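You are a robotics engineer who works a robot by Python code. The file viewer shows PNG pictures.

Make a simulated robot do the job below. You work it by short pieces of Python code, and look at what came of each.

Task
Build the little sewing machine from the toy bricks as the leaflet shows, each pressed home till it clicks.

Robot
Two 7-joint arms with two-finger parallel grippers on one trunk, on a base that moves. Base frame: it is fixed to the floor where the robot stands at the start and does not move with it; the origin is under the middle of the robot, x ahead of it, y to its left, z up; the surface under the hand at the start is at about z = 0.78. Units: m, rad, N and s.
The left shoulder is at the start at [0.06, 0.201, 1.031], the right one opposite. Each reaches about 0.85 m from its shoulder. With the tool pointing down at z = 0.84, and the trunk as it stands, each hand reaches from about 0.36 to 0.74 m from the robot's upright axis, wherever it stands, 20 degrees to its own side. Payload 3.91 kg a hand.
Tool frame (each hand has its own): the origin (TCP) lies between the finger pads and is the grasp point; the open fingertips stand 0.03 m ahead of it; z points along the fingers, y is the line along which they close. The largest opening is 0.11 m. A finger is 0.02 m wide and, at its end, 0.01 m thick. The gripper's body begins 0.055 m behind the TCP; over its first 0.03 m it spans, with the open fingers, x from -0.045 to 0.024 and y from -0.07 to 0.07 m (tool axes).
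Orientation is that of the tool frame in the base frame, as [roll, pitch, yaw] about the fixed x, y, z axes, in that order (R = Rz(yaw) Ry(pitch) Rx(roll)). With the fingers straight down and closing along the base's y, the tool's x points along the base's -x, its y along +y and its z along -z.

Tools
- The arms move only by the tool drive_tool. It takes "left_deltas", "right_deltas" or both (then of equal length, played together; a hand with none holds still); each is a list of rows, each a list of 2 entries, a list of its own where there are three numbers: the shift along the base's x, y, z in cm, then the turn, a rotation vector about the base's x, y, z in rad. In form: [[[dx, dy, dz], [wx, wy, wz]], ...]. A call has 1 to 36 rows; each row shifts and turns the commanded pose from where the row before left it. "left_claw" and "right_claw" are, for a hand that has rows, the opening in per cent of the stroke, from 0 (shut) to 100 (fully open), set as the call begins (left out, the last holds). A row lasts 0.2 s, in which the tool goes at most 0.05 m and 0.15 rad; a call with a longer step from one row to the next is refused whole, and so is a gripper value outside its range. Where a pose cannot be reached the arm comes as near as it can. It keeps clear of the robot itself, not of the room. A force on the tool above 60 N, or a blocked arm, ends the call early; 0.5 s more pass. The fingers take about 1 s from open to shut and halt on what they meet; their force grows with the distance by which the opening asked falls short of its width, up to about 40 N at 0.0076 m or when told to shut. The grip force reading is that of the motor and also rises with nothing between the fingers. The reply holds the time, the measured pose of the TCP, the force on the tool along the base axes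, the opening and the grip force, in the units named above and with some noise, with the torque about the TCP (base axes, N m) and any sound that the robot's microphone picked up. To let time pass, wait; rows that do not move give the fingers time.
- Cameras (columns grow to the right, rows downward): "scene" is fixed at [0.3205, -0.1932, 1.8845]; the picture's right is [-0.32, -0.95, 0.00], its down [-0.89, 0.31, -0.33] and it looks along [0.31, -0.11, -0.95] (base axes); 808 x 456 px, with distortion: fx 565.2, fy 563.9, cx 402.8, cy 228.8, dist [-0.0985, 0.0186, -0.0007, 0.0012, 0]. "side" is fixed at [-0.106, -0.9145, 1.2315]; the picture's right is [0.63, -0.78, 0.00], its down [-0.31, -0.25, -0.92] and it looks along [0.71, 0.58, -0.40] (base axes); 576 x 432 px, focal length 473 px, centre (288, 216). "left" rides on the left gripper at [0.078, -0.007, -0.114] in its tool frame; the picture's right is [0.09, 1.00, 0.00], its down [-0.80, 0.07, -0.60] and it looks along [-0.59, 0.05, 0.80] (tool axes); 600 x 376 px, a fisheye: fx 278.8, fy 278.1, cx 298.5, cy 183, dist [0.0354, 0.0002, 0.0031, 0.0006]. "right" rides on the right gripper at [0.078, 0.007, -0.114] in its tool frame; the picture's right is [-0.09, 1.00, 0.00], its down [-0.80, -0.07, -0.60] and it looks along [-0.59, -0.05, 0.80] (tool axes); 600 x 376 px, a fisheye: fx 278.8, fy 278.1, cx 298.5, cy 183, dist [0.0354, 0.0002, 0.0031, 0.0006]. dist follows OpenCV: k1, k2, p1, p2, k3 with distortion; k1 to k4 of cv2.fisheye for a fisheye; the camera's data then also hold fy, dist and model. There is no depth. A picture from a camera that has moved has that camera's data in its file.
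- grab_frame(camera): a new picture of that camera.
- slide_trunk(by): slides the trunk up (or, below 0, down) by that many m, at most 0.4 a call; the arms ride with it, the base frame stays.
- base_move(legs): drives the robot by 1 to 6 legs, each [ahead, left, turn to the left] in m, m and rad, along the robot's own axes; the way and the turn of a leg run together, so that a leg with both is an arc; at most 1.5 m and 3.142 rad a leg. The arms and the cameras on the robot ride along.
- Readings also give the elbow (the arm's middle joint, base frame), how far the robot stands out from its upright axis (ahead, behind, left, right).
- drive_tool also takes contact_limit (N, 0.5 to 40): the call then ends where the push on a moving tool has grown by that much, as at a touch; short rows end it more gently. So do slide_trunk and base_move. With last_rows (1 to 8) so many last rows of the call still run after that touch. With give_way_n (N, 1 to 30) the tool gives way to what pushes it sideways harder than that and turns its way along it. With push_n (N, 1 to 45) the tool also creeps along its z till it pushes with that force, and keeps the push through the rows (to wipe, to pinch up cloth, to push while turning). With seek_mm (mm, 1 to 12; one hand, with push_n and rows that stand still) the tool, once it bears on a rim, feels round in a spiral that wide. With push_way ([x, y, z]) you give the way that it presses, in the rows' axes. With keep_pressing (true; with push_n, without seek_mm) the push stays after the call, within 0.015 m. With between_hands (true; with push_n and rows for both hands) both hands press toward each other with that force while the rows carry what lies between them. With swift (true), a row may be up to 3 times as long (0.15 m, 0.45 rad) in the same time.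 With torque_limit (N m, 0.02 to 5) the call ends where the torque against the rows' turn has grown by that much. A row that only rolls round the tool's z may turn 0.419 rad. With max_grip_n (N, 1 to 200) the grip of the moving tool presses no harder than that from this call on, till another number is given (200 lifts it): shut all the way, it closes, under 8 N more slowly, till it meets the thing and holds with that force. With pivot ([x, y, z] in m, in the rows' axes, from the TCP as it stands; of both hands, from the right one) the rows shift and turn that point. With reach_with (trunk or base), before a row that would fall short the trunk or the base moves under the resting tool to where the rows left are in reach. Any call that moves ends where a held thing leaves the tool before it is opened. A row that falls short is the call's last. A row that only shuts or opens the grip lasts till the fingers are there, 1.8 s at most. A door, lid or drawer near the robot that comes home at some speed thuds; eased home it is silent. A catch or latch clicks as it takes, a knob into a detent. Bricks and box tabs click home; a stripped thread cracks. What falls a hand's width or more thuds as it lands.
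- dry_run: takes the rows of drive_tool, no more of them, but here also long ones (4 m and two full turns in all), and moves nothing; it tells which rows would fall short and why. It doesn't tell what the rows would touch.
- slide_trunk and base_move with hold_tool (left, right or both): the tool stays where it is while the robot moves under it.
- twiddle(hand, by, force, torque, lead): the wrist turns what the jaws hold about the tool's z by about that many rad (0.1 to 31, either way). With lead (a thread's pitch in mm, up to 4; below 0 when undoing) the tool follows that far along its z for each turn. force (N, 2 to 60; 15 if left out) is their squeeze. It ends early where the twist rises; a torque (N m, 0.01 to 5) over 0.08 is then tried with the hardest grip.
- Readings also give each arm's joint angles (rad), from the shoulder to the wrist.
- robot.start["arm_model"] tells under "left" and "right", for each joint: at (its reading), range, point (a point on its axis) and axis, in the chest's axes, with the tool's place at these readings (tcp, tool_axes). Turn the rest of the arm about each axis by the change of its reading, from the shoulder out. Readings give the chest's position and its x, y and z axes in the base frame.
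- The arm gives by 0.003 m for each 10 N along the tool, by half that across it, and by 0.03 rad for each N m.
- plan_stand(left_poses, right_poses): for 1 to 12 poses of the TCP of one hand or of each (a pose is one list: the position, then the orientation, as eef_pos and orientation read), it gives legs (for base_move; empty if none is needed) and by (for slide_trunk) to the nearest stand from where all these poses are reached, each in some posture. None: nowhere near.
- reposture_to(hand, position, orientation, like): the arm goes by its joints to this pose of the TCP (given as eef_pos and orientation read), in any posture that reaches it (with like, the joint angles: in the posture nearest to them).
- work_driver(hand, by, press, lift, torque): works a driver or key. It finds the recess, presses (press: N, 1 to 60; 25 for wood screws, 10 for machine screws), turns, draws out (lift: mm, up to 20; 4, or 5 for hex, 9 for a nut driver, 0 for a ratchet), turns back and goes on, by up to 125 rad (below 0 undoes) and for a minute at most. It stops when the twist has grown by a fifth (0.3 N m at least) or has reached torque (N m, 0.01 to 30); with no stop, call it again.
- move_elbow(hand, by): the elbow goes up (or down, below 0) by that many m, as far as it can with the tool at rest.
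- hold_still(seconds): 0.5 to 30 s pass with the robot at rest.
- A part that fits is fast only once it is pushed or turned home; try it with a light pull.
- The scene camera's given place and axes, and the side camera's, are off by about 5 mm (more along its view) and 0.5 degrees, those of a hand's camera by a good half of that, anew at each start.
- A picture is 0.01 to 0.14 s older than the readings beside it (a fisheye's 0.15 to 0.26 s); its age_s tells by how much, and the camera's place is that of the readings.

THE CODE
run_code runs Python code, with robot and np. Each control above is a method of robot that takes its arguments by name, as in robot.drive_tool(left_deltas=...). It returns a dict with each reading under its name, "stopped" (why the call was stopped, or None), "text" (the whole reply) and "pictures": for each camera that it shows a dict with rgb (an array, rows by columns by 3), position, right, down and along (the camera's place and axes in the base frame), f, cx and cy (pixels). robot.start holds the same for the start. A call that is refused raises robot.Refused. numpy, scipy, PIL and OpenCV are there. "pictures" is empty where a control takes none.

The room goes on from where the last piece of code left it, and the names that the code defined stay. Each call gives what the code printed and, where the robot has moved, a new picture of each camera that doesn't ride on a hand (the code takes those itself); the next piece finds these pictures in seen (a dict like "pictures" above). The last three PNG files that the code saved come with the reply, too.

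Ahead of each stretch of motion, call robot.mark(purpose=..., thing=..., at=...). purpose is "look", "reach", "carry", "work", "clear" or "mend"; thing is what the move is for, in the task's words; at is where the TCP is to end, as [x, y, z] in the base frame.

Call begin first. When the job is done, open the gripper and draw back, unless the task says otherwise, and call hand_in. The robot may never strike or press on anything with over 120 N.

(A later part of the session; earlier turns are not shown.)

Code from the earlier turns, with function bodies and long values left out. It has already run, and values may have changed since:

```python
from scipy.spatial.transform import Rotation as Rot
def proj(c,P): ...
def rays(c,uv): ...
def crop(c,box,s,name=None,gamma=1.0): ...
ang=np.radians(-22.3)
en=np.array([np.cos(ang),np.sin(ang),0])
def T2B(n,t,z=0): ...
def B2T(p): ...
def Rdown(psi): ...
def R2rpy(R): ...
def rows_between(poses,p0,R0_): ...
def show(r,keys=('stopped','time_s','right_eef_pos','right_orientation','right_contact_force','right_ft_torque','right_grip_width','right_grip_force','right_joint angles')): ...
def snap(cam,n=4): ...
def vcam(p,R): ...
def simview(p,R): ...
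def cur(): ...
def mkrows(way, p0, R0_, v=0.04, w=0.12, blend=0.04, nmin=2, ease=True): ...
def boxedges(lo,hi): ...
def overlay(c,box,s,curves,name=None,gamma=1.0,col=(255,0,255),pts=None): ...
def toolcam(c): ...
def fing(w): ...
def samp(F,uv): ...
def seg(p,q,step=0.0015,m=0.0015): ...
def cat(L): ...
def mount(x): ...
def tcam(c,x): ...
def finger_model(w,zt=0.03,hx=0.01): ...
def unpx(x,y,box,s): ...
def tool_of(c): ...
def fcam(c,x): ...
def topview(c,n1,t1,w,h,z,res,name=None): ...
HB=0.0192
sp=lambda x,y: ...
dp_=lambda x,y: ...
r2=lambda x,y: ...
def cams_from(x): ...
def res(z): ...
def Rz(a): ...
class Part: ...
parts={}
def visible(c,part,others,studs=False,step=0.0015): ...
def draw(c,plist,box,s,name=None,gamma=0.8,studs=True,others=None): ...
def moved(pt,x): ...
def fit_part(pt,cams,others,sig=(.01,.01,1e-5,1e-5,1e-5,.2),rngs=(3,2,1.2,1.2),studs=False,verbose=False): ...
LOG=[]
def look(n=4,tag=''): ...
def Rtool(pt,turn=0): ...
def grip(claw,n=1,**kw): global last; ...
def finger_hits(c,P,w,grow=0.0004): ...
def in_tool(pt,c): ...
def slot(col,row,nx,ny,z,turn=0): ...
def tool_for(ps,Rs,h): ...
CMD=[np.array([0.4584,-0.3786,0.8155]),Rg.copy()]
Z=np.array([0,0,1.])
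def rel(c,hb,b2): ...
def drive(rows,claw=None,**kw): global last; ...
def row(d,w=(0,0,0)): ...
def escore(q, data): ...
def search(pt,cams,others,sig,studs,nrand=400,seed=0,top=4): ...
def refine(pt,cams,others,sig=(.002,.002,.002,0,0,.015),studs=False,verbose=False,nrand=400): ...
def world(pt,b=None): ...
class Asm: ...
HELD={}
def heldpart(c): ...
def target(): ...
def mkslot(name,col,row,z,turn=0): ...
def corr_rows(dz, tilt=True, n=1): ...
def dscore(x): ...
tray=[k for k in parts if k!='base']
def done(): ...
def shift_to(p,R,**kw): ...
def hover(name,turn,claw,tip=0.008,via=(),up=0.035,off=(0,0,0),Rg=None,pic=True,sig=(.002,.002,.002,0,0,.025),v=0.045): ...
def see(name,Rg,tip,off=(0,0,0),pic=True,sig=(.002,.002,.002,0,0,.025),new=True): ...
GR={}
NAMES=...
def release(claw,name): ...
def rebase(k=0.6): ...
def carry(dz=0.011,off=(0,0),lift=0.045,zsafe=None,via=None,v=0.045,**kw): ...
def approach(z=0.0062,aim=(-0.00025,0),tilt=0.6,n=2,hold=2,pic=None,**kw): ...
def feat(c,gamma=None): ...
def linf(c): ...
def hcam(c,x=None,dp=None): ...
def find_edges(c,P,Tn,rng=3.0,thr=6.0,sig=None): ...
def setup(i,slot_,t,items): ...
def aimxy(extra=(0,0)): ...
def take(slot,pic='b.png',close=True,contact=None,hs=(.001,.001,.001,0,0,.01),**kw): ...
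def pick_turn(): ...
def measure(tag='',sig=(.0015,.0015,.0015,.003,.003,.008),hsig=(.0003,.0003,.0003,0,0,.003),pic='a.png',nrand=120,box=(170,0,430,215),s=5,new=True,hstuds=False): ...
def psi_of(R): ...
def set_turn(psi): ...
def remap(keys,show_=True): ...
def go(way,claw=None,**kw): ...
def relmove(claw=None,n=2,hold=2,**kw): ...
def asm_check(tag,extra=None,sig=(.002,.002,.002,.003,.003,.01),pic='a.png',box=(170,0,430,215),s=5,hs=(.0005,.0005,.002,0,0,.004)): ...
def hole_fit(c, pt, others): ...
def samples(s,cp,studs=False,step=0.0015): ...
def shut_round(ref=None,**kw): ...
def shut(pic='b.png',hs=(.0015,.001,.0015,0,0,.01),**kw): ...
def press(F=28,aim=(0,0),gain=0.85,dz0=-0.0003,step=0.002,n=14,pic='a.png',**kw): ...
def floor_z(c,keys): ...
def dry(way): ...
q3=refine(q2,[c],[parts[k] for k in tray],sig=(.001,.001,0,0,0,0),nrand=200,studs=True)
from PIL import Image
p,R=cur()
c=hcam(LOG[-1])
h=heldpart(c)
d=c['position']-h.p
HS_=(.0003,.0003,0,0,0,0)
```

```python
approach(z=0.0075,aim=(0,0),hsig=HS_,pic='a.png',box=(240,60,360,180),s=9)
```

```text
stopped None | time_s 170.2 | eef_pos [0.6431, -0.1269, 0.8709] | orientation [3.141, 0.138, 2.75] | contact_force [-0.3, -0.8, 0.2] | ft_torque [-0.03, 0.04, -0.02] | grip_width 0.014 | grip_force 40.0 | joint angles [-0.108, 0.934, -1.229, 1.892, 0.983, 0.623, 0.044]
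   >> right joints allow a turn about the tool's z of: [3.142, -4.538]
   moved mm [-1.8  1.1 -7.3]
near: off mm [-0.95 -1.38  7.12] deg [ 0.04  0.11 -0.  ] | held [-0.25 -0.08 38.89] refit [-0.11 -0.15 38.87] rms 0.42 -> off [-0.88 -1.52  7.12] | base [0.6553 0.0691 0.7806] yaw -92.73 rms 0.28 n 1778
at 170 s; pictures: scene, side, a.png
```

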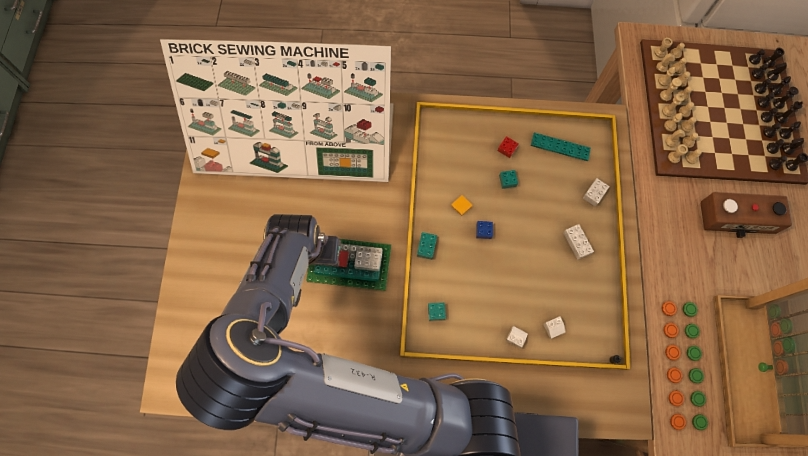

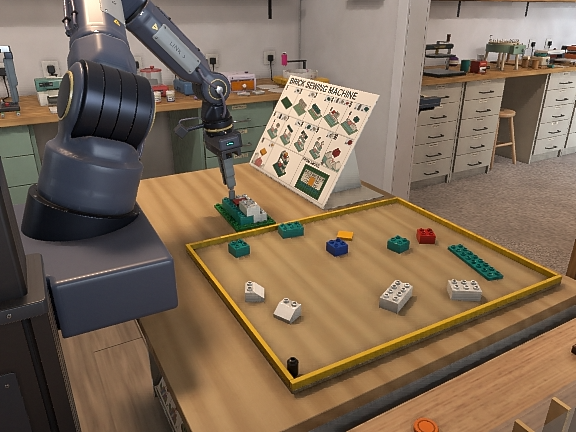

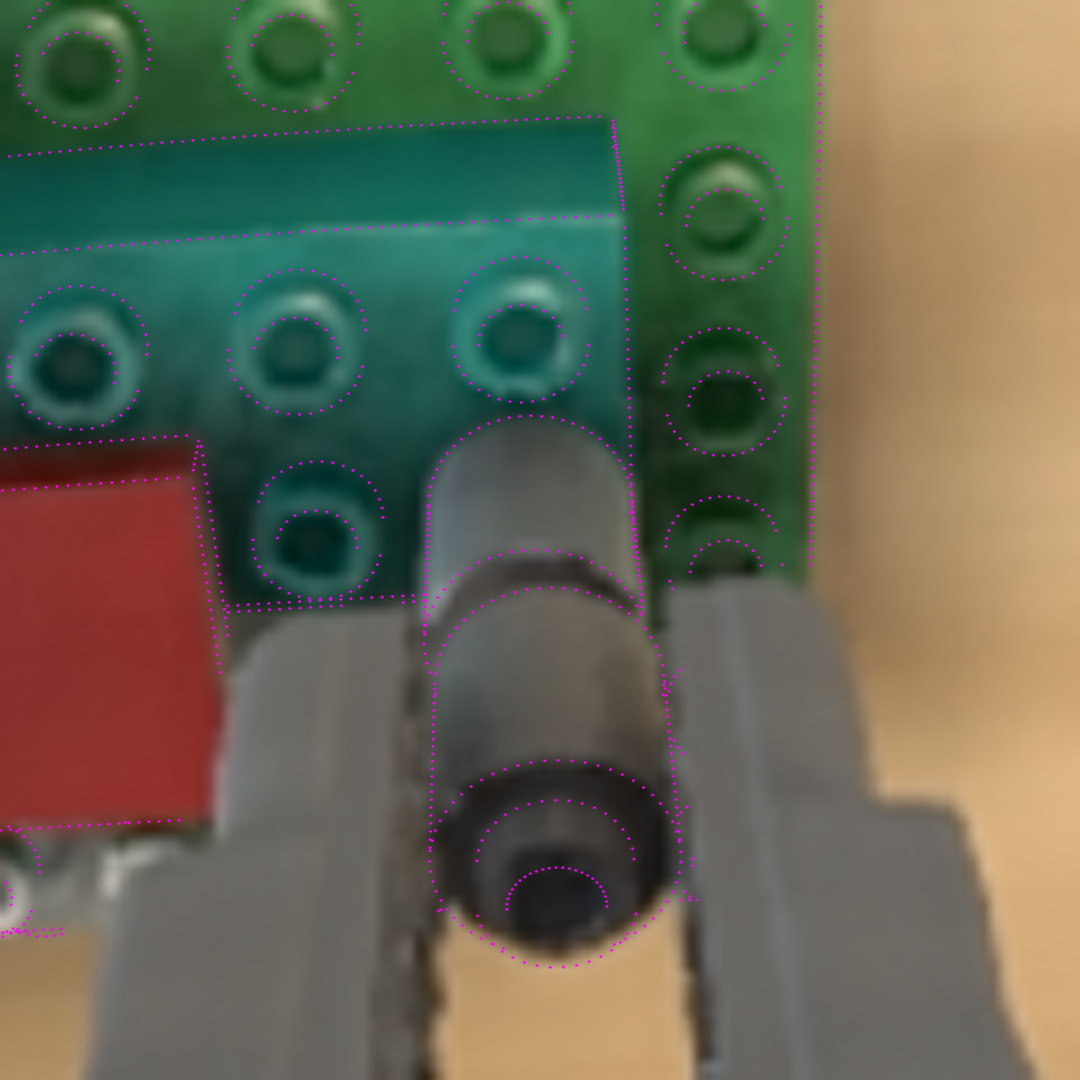

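```python
HELD['e'][:2]*=0.68
approach(z=0.0052,aim=(0,0),hsig=HS_,pic='a.png',box=(240,60,360,180),s=9,n=1)
```

```text
stopped None | time_s 170.9 | eef_pos [0.6447, -0.1289, 0.868] | orientation [3.141, 0.138, 2.75] | contact_force [-1.2, -0.3, 0.3] | ft_torque [0.01, 0.02, -0.01] | grip_width 0.014 | grip_force 40.3 | joint angles [-0.101, 0.934, -1.222, 1.894, 0.986, 0.618, 0.037]
   >> right joints allow a turn about the tool's z of: [3.142, -4.538]
   moved mm [ 2.2 -1.2 -2.9]
near: off mm [ 0.36 -0.48  4.86] deg [-0.11  0.07  0.  ] | held [-0.25 -0.08 38.89] refit [-0.11 -0.21 38.87] rms 0.47 -> off [ 0.5  -0.62  4.86] | base [0.6569 0.0693 0.7799] yaw -92.65 rms 0.29 n 1758
at 171 s; pictures: scene, side, a.png
```

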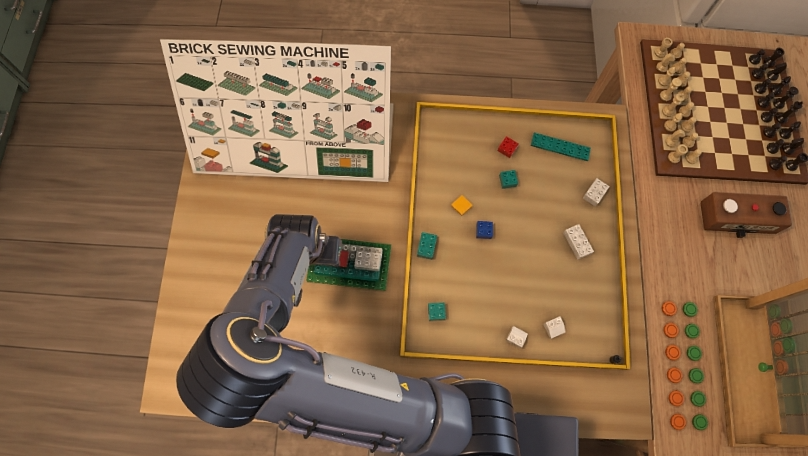

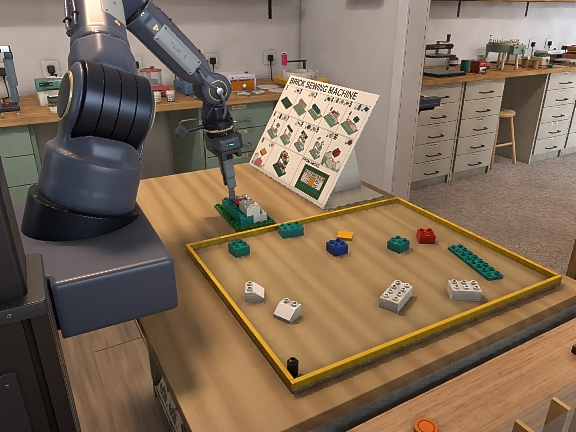

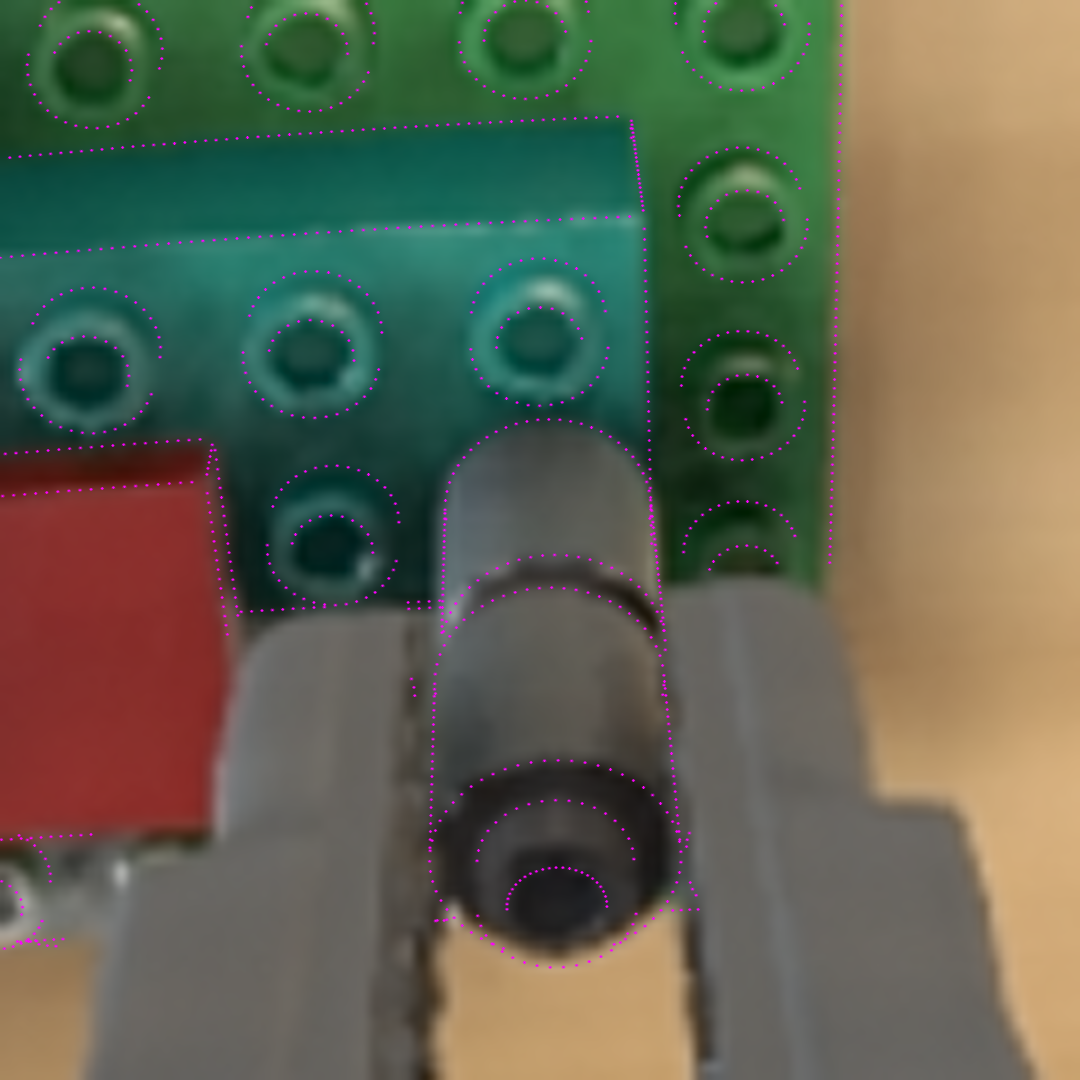

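```python
def press(F=28,aim=(0,0),gain=0.85,dz0=-0.0003,step=0.002,n=14,pic='a.png',lean=0.33,**kw):
    nm=HELD['part'].name
    robot.mark(purpose='work',thing=NAMES[nm],at=(cur()[0]-Z*HELD['e'][2]).tolist())
    e0=HELD['e'].copy(); HELD['e'][:2]=(HELD['e'][:2]-np.array(aim))*gain; print('commanded',(-HELD['e'][:2]*1000).round(2))
    zt=CMD[1][:,2]; D=-Z+lean*np.r_[zt[:2],0]*(np.linalg.norm(zt[:2])>0.04)
    r=drive(corr_rows(dz0,tilt=False)+[row(-Z*0.001),row(D*0.001)]+[row(D*step)]*n,contact_limit=F)
    ck='heard: click' in r['text']
    kw.setdefault('hsig',(.0005,.0003,.0007,0,0,.003))
    measure('pressed',sig=(.0012,.0012,.0018,.003,.003,.005),pic=pic,nrand=200,**kw)
    print('CLICK' if ck else 'NO CLICK'); return ck
press(F=27,gain=0.6,hsig=(.0004,.0003,.0004,0,0,0),box=(240,60,360,180),s=9)
```

```text
commanded [-0.22  0.29]
stopped stopped in row 11 (right hand): the force on the tool changed by as much as was asked; the commanded pose now lies on the row's line, as far along as the tool got | time_s 173.6 | eef_pos [0.6445, -0.1265, 0.864] | orientation [3.139, 0.135, 2.751] | contact_force [-0.3, 0.4, 3.9] | ft_torque [0.03, -0.01, -0.02] | grip_width 0.014 | grip_force 40.1 | joint angles [-0.086, 0.937, -1.203, 1.885, 0.99, 0.607, 0.035]
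   >> right joints allow a turn about the tool's z of: [3.142, -4.712]
   >> heard: click
   >> stopped in row 11 (right hand): the force on the tool changed by as much as was asked; the commanded pose now lies on the row's line, as far along as the tool got
   moved mm [-1.1  2.1 -4. ]
pressed: off mm [-0.06  0.31  0.24] deg [-0.28  0.14  0.  ] | held [-0.25 -0.08 38.89] refit [-1.1  -0.13 40.61] rms 0.31 -> off [-0.07  1.39 -1.35] | base [0.6549 0.0712 0.7805] yaw -92.64 rms 0.28 n 1631
CLICK
at 174 s; pictures: scene, side, a.png
```

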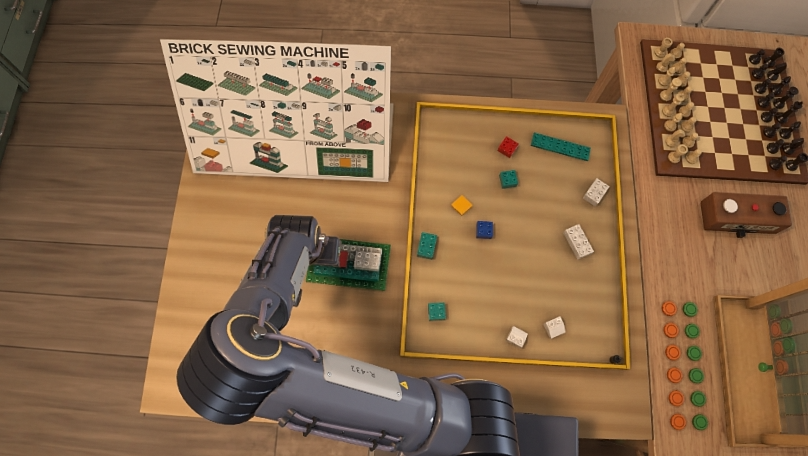

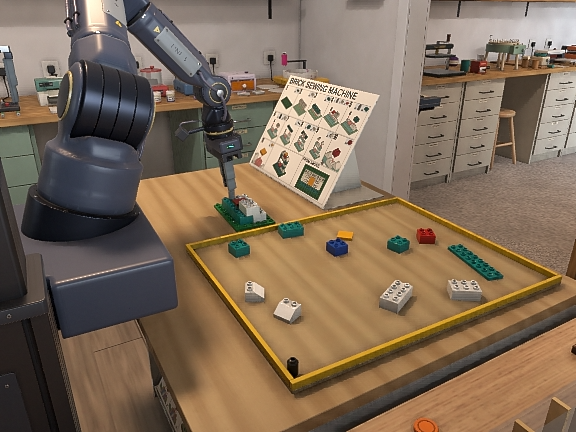

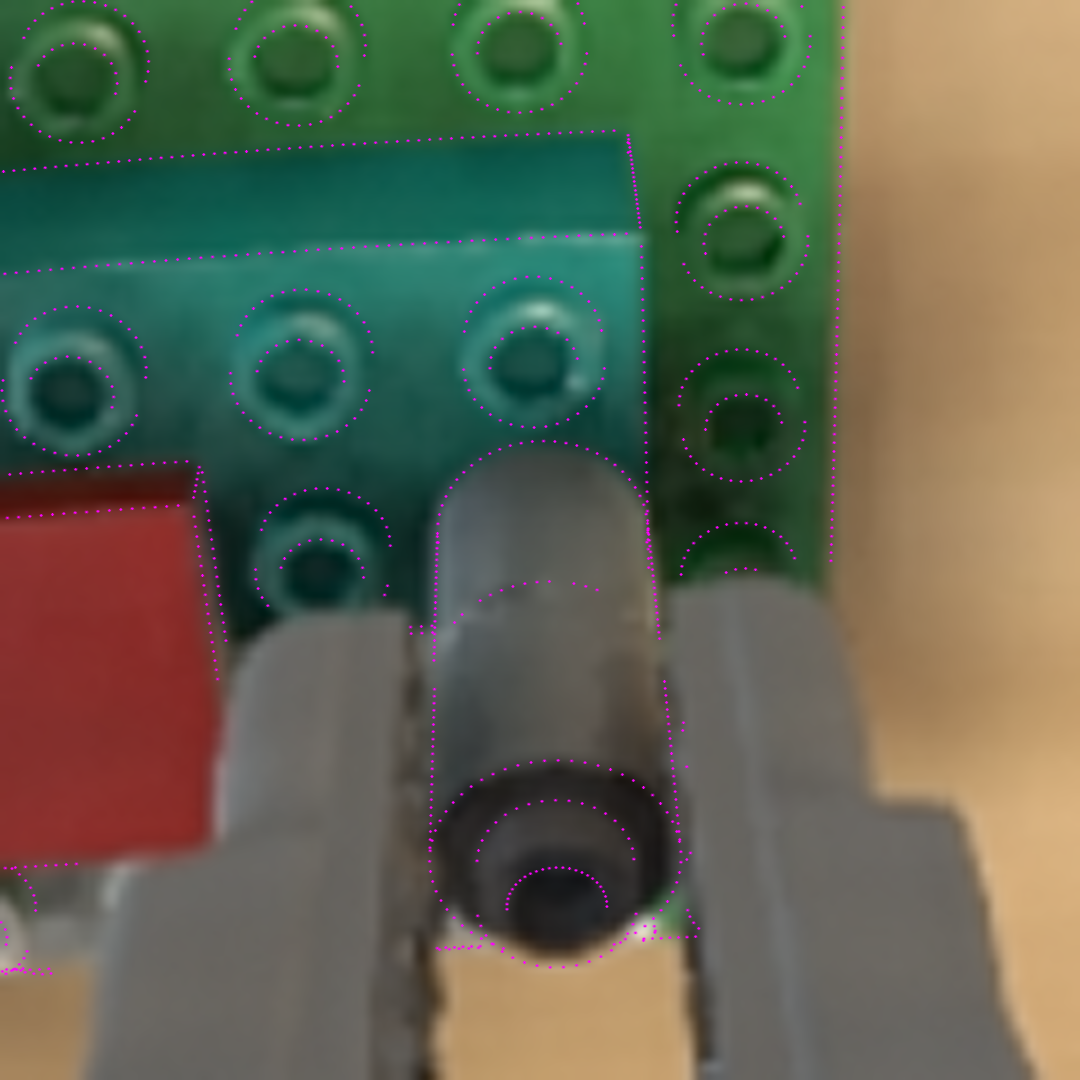

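```python
Sc=remap([k for k in tray if k!='gB'],False)
for k in tray: print(k,B2T(parts[k].p).round(4),round(np.degrees(parts[k].yaw-ang),1),parts[k].nx,parts[k].ny)
# yellow top-of-rim mask -> back-project at z=0.798
a=Sc['rgb']; m=(a[...,0]>190)&(a[...,1]>140)&(a[...,2]<70); m[:, :395]=0; m[:,645:]=0; m[:90]=0; m[380:]=0
vv,uu=np.nonzero(m)
d=rays(Sc,np.c_[uu,vv].astype(float)); P=Sc['position']+d*((0.798-Sc['position'][2])/d[:,2])[:,None]
Tt=np.array([B2T(p) for p in P])
rim={}
for nm,sel,ax in [('left',(Tt[:,1]>-0.07)&(Tt[:,0]>0.52)&(Tt[:,0]<1.0),1),('right',(Tt[:,1]<-0.46)&(Tt[:,0]>0.52)&(Tt[:,0]<1.0),1),('near',(Tt[:,0]<0.51)&(Tt[:,1]<-0.08)&(Tt[:,1]>-0.45),0),('far',(Tt[:,0]>1.0)&(Tt[:,1]<-0.08)&(Tt[:,1]>-0.45),0)]:
    x=Tt[sel,1-ax]; y=Tt[sel,ax]; pf=np.polyfit(x,y,1); rim[nm]=pf; print(nm,pf.round(4),'std',(y-np.polyval(pf,x)).std().round(4),sel.sum())
print('left rim centre at t3',np.polyval(rim['left'],0.699),'| blk: near',np.polyval(rim['near'],-0.457),'right',np.polyval(rim['right'],0.495),'| far at gB',np.polyval(rim['far'],-0.235))
a1=crop(Sc,(395,215,465,285),8); a2=crop(Sc,(575,315,645,385),8,gamma=0.7); Image.fromarray(np.hstack([a1,a2])).save('a.png')
```

```text
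w4c [-0.  0.] 0.0 rms 0.15 | t3 [-0. -0.] -0.1 rms 0.29 | w3b [ 0. -0.] 0.0 rms 0.15 | t2a [ 0. -0.] 0.1 rms 0.30 | t2b [ 0.  -0.1] 0.5 rms 0.15 | red [0. 0.] 0.0 rms 0.16 | blue [-0.  0.] -0.0 rms 0.30 | p8 [-0.  0.] -0.0 rms 0.29 | otile [-0.  0.] -0.1 rms 0.28 | s1 [0. 0.] -0.0 rms 0.28 | s2 [-0.  0.] 0.0 rms 0.14 | blk [ 0.2 -0.1] -0.0 rms 0.17 | 
w4c [ 0.7282 -0.3917  0.786 ] 26.8 4 2
t3 [ 0.6993 -0.0842  0.786 ] -8.6 3 2
w3b [ 0.8408 -0.4332  0.786 ] -33.8 3 2
t2a [ 0.567  -0.1102  0.786 ] 6.8 2 2
t2b [ 0.857  -0.2478  0.786 ] 12.1 2 2
red [ 0.9328 -0.2462  0.786 ] -29.7 2 2
blue [ 0.7408 -0.199   0.786 ] -0.2 2 2
p8 [ 0.9459 -0.3623  0.786 ] 77.1 8 2
otile [ 0.7948 -0.1519  0.786 ] 47.0 2 2
s1 [ 0.5284 -0.2677  0.786 ] -27.0 2 2
s2 [ 0.5503 -0.3416  0.786 ] -153.1 2 2
gB [ 1.0103 -0.2354  0.786 ] 0.0 1 1
blk [ 0.4949 -0.4573  0.786 ] 0.0 1 1
left [ 0.0013 -0.0495] std 0.0016 556
right [-0.0009 -0.4813] std 0.0015 549
near [-0.0012  0.4813] std 0.0016 514
far [0.0026 1.0266] std 0.0015 346
left rim centre at t3 -0.048549538104998465 | blk: near 0.48183909703606326 right -0.48170212599227136 | far at gB 1.0259676627517549
at 174 s; pictures: a.png
```

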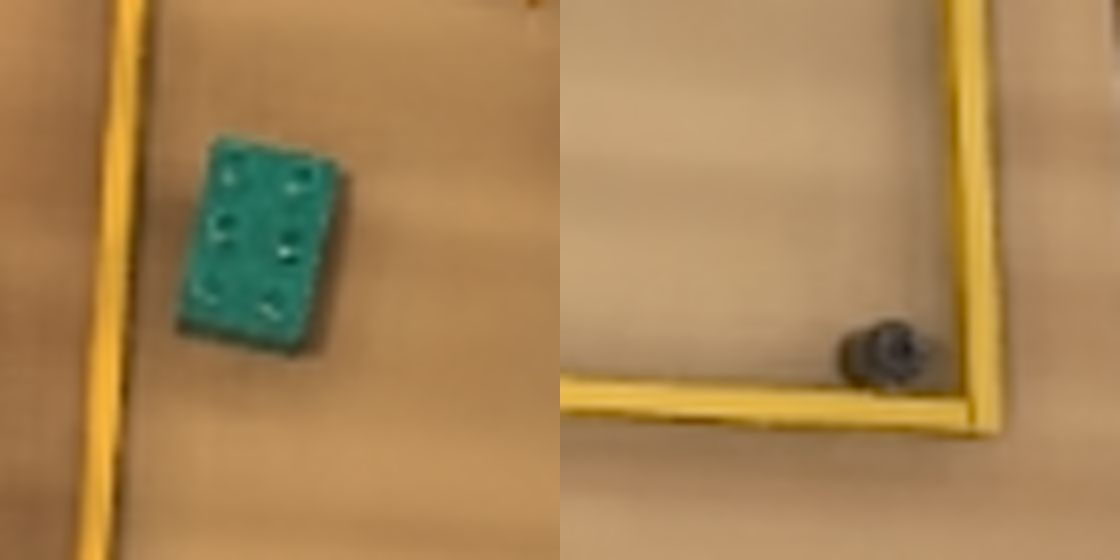

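```python
def grab(name,turn,claw,slot,via=(),tip=0.008,off=(0,0,0),up=0.04,close=True,Rg=None):
    pt=parts[name]; Rg=Rtool(pt,turn) if Rg is None else Rg
    pg=pt.W(np.array(off,float)+[0,0,tip])-Rg[:,2]*0.03
    robot.mark(purpose='reach',thing=NAMES[name],at=pg.tolist()); print('pick psi %.0f'%psi_of(Rg))
    go(list(via)+[(pg+Z*(up+0.02),Rg),(pg+Z*0.018,Rg),(pg,Rg)],claw=claw,v=0.04,w=0.14,blend=0.02,hold=0)
    HELD.clear(); HELD.update(part=pt,slot=slot,t=Rg.T@(pt.p-pg),R=Rg.T@pt.R)
    if close: shut('b.png',(.002,.001,.002,0,0,.01))
print(psi_of(Rtool(parts['t3'],np.pi/2)),psi_of(Rtool(parts['t3'],-np.pi/2)), NAMES)
```

```text
81.38565954503231 261.3856595450323 {'w4a': 'white 2x4 brick', 'w4b': 'white 2x4 brick', 'w4c': 'white 2x4 brick', 't4a': 'teal 2x4 brick', 't4b': 'teal 2x4 brick', 't3': 'teal 2x3 brick', 'w3a': 'white 2x3 brick', 'w3b': 'white 2x3 brick', 't2a': 'teal 2x2 brick', 't2b': 'teal 2x2 brick', 'red': 'red 2x2 brick', 'p8': 'teal 2x8 plate', 'otile': 'orange tile', 'rtile': 'red tile', 's1': 'white slope brick', 's2': 'white slope brick', 'gA': 'grey round brick', 'gB': 'grey round brick', 'blk': 'black round brick'}
at 174 s; pictures: none, as the robot has not moved
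```

```python
release(30,'gB'); done(); rebase(0.5)
grab('t3',np.pi/2,60,mkslot('t3',6,2,2*HB),via=[(CMD[0]+Z*0.04,CMD[1])],up=0.05)
```

```text
stopped None | time_s 174.3 | eef_pos [0.644, -0.1261, 0.8632] | orientation [3.141, 0.133, 2.751] | contact_force [0.4, -0.8, -0.3] | ft_torque [0.0, 0.01, 0.01] | grip_width 0.0333 | grip_force 0.0 | joint angles [-0.084, 0.939, -1.201, 1.887, 0.991, 0.606, 0.035]
   >> right joints allow a turn about the tool's z of: [3.142, -4.712]
   moved mm [-0.6  0.2 -0.8]
pick psi 81
stopped None | time_s 178.1 | eef_pos [0.6154, -0.3441, 0.8227] | orientation [-3.14, 0.004, 1.028] | contact_force [0.2, -0.7, 0.6] | ft_torque [-0.02, -0.01, 0.02] | grip_width 0.0665 | grip_force 0.1 | joint angles [0.489, 0.976, -1.272, 1.977, 1.374, 0.853, 0.864]
   >> right joints allow a turn about the tool's z of: [2.094, -5.934]
   err mm (n,t,z) [ 0.6 -0.6 -1.3] mrad [-3.  3. -3.]
stopped None | time_s 179.3 | eef_pos [0.6164, -0.3456, 0.8244] | orientation [-3.136, 0.0, 1.027] | contact_force [-0.4, 1.3, 0.0] | ft_torque [0.02, 0.02, -0.02] | grip_width 0.0462 | grip_force 40.3 | joint angles [0.489, 0.988, -1.285, 1.974, 1.382, 0.876, 0.859]
   >> right joints allow a turn about the tool's z of: [2.094, -5.934]
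   moved mm [ 1.5 -1.   1.7]
held [ 1.19 -0.09 37.23] rms 0.23 292 bottom z 0.7872 | edges only [ 1.26 -0.1  37.06]
at 179 s; pictures: scene, side, b.png
```

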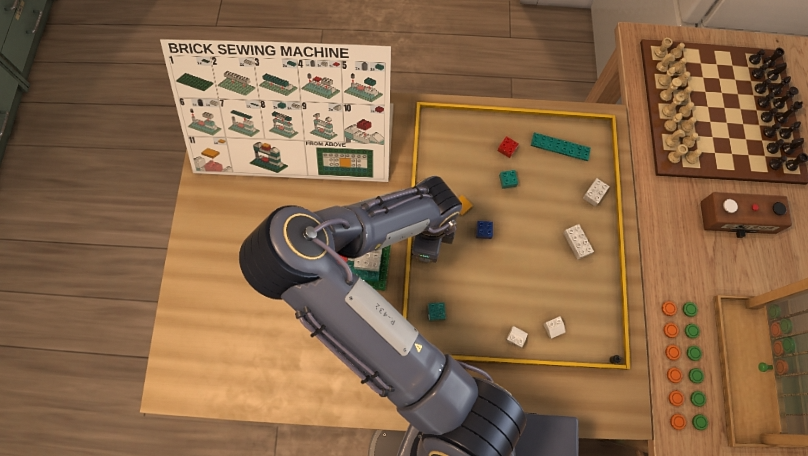

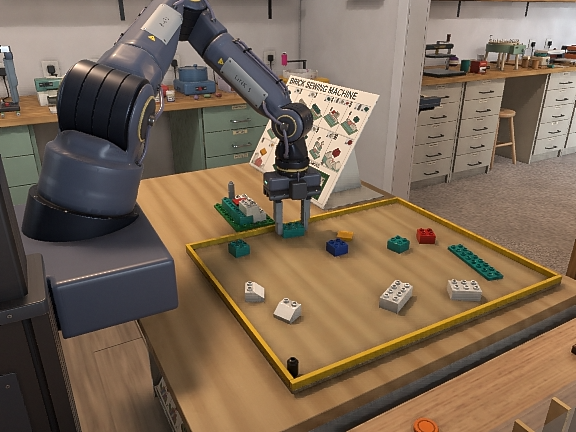

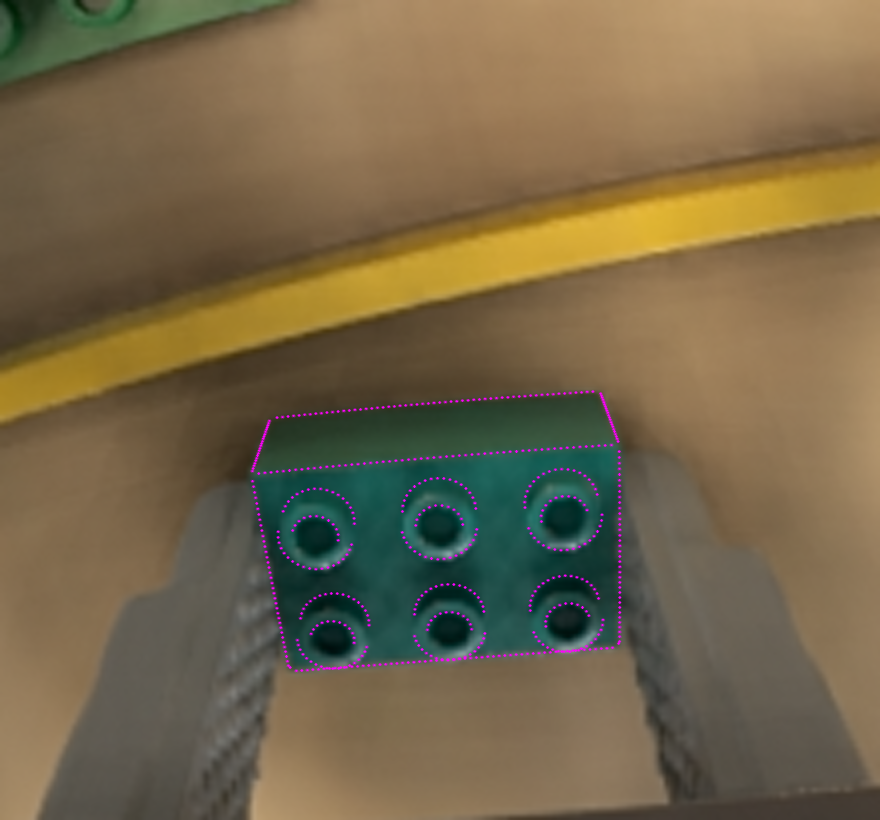

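```python
set_turn(177); carry(dz=0.013,lift=0.035,hstuds=True,pic=None); approach(z=0.0075,aim=(0,0),hstuds=True,pic='a.png')
```

```text
psi now 81 -> at place 178
stopped None | time_s 183.0 | eef_pos [0.6165, -0.2201, 0.8737] | orientation [-3.141, 0.0, 2.709] | contact_force [0.1, 0.3, -0.4] | ft_torque [0.0, -0.03, -0.03] | grip_width 0.0462 | grip_force 40.1 | joint angles [0.103, 0.761, -1.215, 2.011, 0.962, 0.674, -0.215]
   >> right joints allow a turn about the tool's z of: [3.491, -4.538]
   err mm (n,t,z) [-0.3 -1.  -1.8] mrad [-1.  0. -0.]
hover: off mm [ 0.18 -0.99 11.8 ] deg [ 0.37 -0.11  0.16] | held [ 1.19 -0.09 37.23] refit [ 1.44 -0.1  36.89] rms 0.30 -> off [ 0.2  -1.24 12.14] | base [0.6553 0.0704 0.7799] yaw -92.81 rms 0.30 n 1768
stopped None | time_s 183.9 | eef_pos [0.6159, -0.219, 0.8699] | orientation [-3.141, 0.0, 2.709] | contact_force [-0.4, 0.4, -0.2] | ft_torque [-0.01, 0.03, 0.0] | grip_width 0.0462 | grip_force 39.9 | joint angles [0.117, 0.77, -1.197, 2.005, 0.972, 0.667, -0.22]
   >> right joints allow a turn about the tool's z of: [3.316, -4.538]
   moved mm [-1.   0.8 -3.8]
near: off mm [-0.62 -0.34  6.76] deg [0.3  0.03 0.17] | held [ 1.19 -0.09 37.23] refit [ 1.35 -0.09 37.04] rms 0.28 -> off [-0.61 -0.49  6.96] | base [0.6537 0.0703 0.7811] yaw -92.82 rms 0.30 n 1745
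at 184 s; pictures: scene, side, a.png
```

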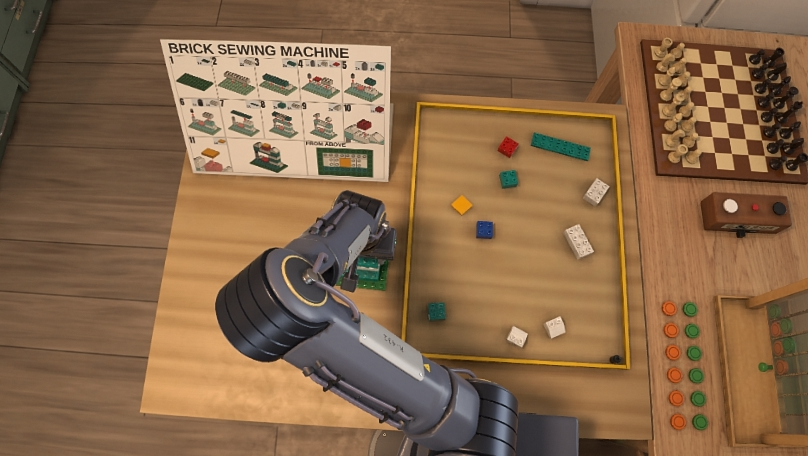

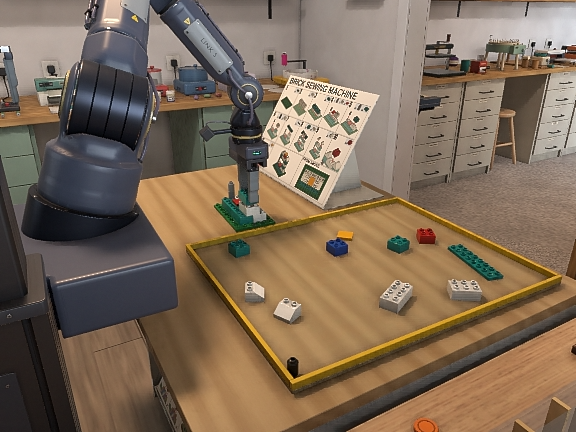

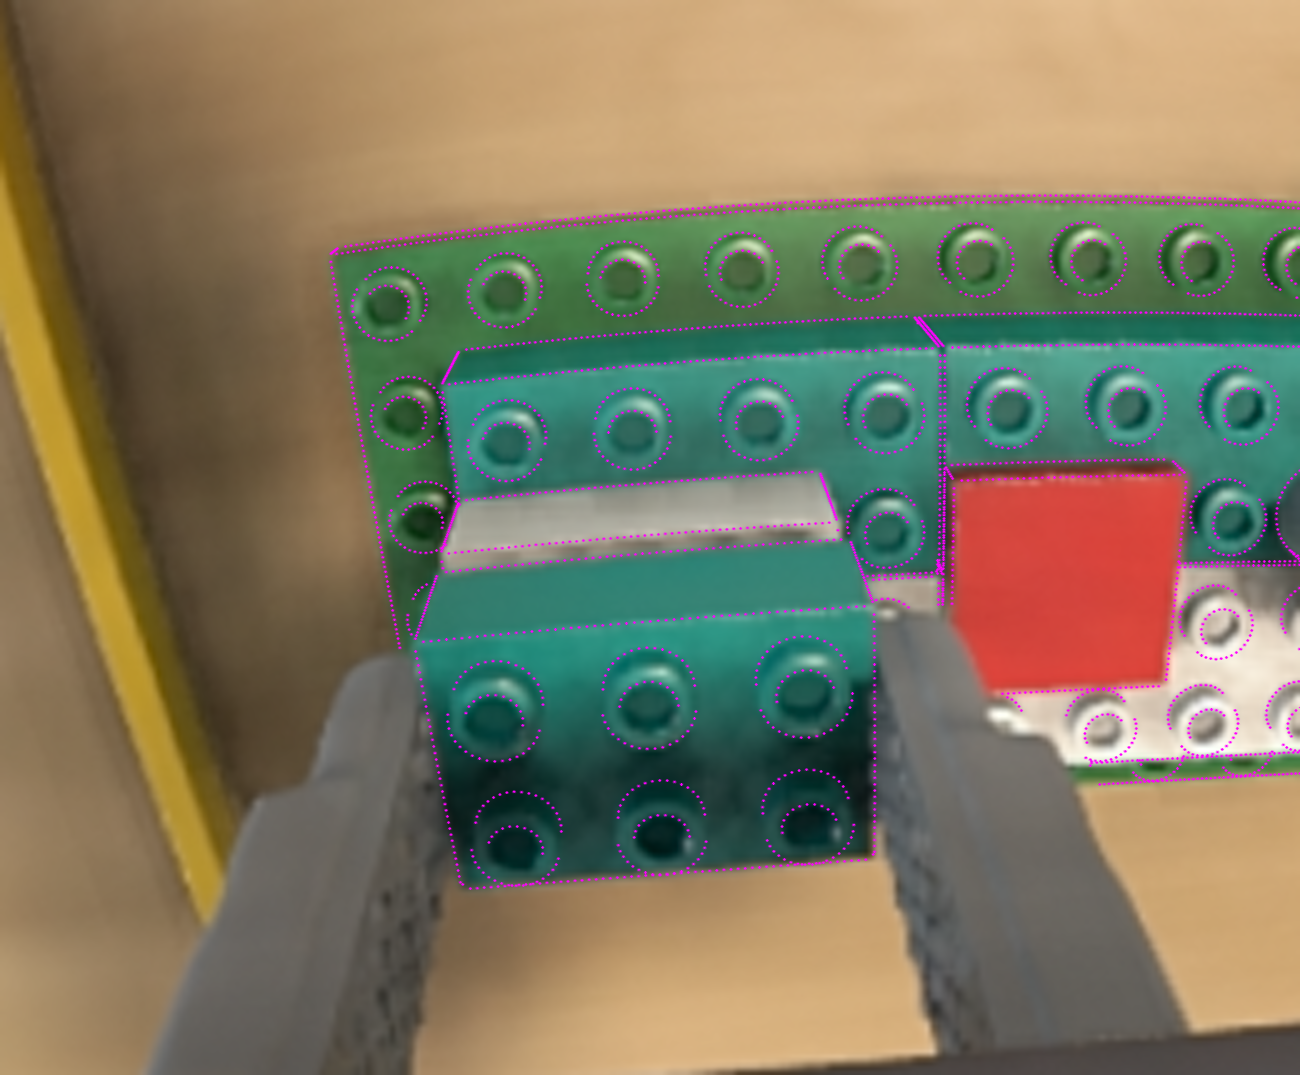

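```python
HELD['e'][1]-=0.0001
press(hstuds=True,gain=0.75)
```

```text
commanded [0.46 0.33]
stopped stopped in row 12 (right hand): the force on the tool changed by as much as was asked; the commanded pose now lies on the row's line, as far along as the tool got | time_s 186.8 | eef_pos [0.6186, -0.2212, 0.8622] | orientation [-3.137, 0.002, 2.701] | contact_force [0.4, 1.5, 4.4] | ft_torque [-0.07, 0.01, -0.04] | grip_width 0.0462 | grip_force 40.2 | joint angles [0.14, 0.789, -1.18, 1.997, 0.997, 0.66, -0.23]
   >> right joints allow a turn about the tool's z of: [3.491, -4.538]
   >> heard: click
   >> stopped in row 12 (right hand): the force on the tool changed by as much as was asked; the commanded pose now lies on the row's line, as far along as the tool got
   moved mm [ 3.3 -1.  -7.7]
pressed: off mm [-0.09  0.36 -0.27] deg [ 0.43 -0.16 -0.21] | held [ 1.19 -0.09 37.23] refit [ 1.33 -0.1  37.06] rms 0.29 -> off [-0.07  0.22 -0.1 ] | base [0.6566 0.0697 0.7804] yaw -92.90 rms 0.29 n 1709
CLICK
at 187 s; pictures: scene, side, a.png
```

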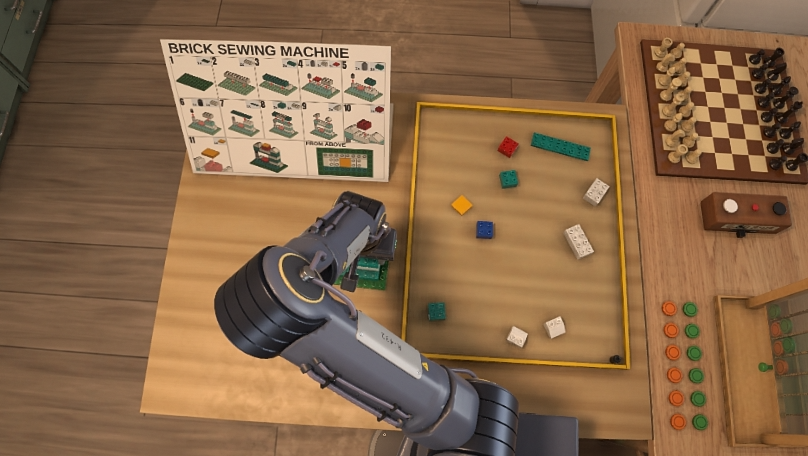

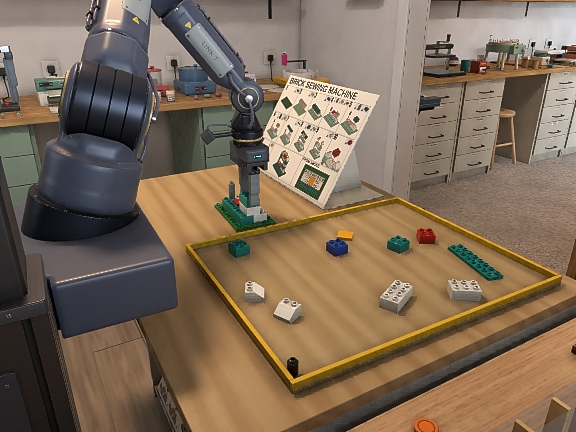

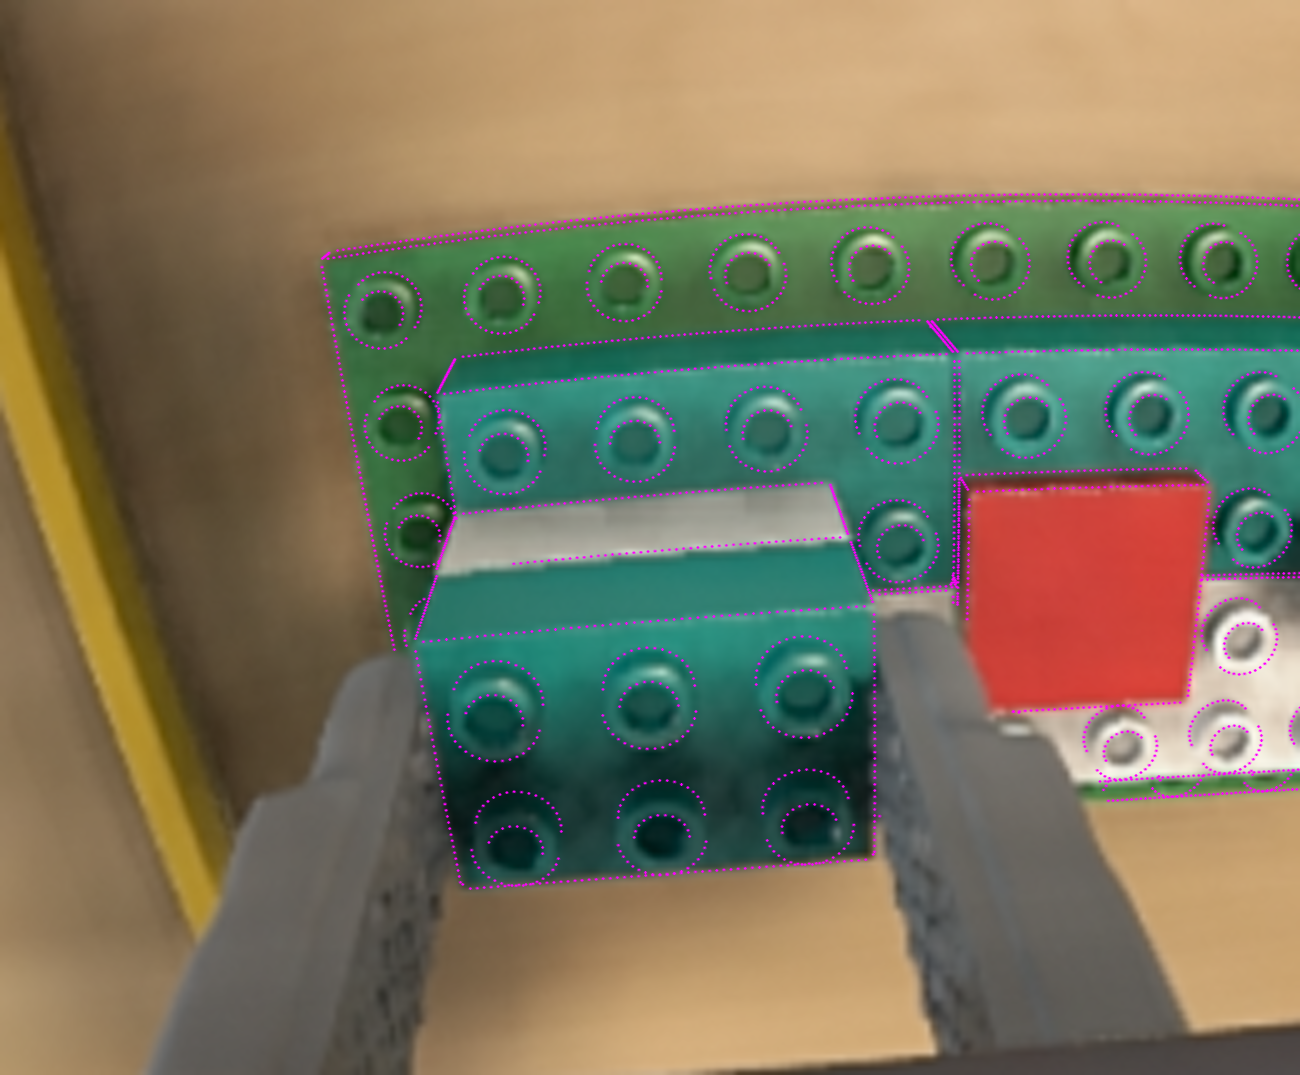

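```python
pt=parts['blk']
for psi in [180,0,160,200]:
    Rg=Rdown(np.radians(psi)+ang); pg=pt.p+Z*0.04+en*0.003
    print(psi); 
    try: print(dry([(CMD[0]+Z*0.04,CMD[1]),(pg+Z*0.05,Rg),(pg,Rg)]))
    except Exception as e: print(e)
```

```text
180
every row is in reach
0
every row is in reach
160
every row is in reach
200
every row is in reach
at 187 s; pictures: scene, side
```

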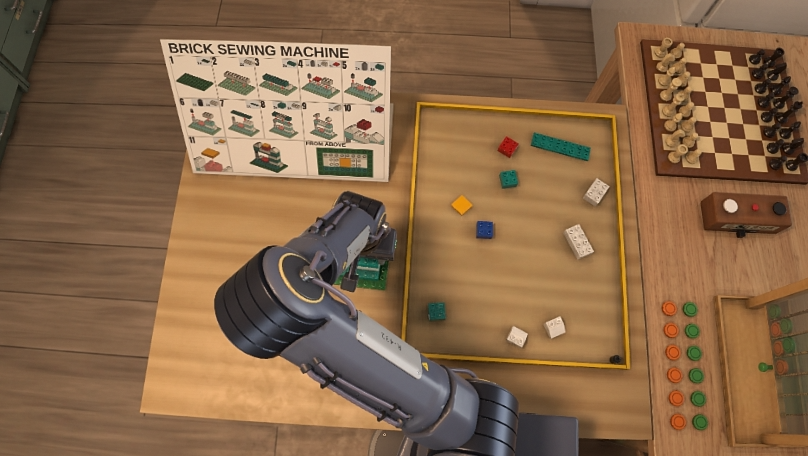

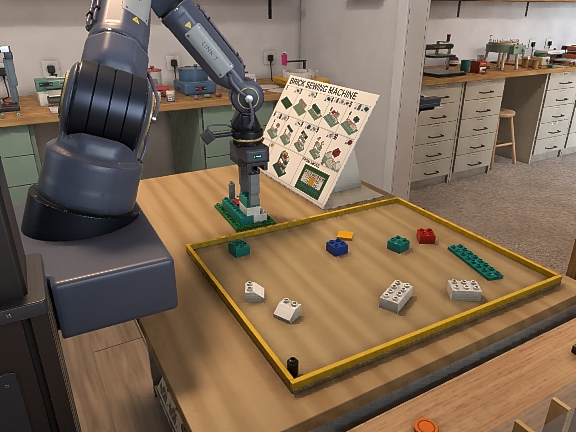

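```python
release(54,'t3'); done(); rebase(0.5)
hover('blk',np.pi,54,tip=0.0105,via=[(CMD[0]+Z*0.04,CMD[1])],up=0.028,off=(0.003,0,0),sig=(.002,.002,.002,0,0,0),pic=False)
c=GR['c']; print(floor_z(c,['s2','s1','w4c']))
draw(c,[GR['q']],(230,60,370,200),7,'a.png',gamma=0.6); crop(c,(0,0,600,376),2,'b.png');
```

```text
stopped None | time_s 188.2 | eef_pos [0.6186, -0.2207, 0.8624] | orientation [-3.136, 0.0, 2.701] | contact_force [0.3, 0.1, 0.0] | ft_torque [-0.02, 0.01, 0.02] | grip_width 0.0591 | grip_force 0.0 | joint angles [0.138, 0.789, -1.18, 1.997, 0.995, 0.66, -0.227]
   >> right joints allow a turn about the tool's z of: [3.491, -4.538]
   moved mm [-0.2  0.5  0.2]
stopped None | time_s 191.7 | eef_pos [0.2865, -0.6126, 0.8563] | orientation [3.135, 0.001, 2.755] | contact_force [-0.1, -0.4, 0.3] | ft_torque [-0.02, -0.03, -0.03] | grip_width 0.0591 | grip_force 0.1 | joint angles [2.014, 0.782, -0.866, 2.042, 1.323, 0.916, -2.183]
   >> right joints allow a turn about the tool's z of: [5.236, -0.873]
   err mm (n,t,z) [-0.4 -0.8  1.8] mrad [ 6. -3.  3.]
blk moved mm [ 1.93  0.54 -3.01] deg [ 0. -0. -0.] rms 0.35 124
   z 0.783
s2 floor z 0.7858 rms 0.15 173 [-0.4  0.4 -0.2]
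s1 floor z 0.7871 rms 0.29 192 [-0.9 -1.6  1.1]
w4c hidden 0
[np.float64(0.7858020725672308), np.float64(0.787123785473012)]
at 192 s; pictures: scene, side, a.png, b.png
```

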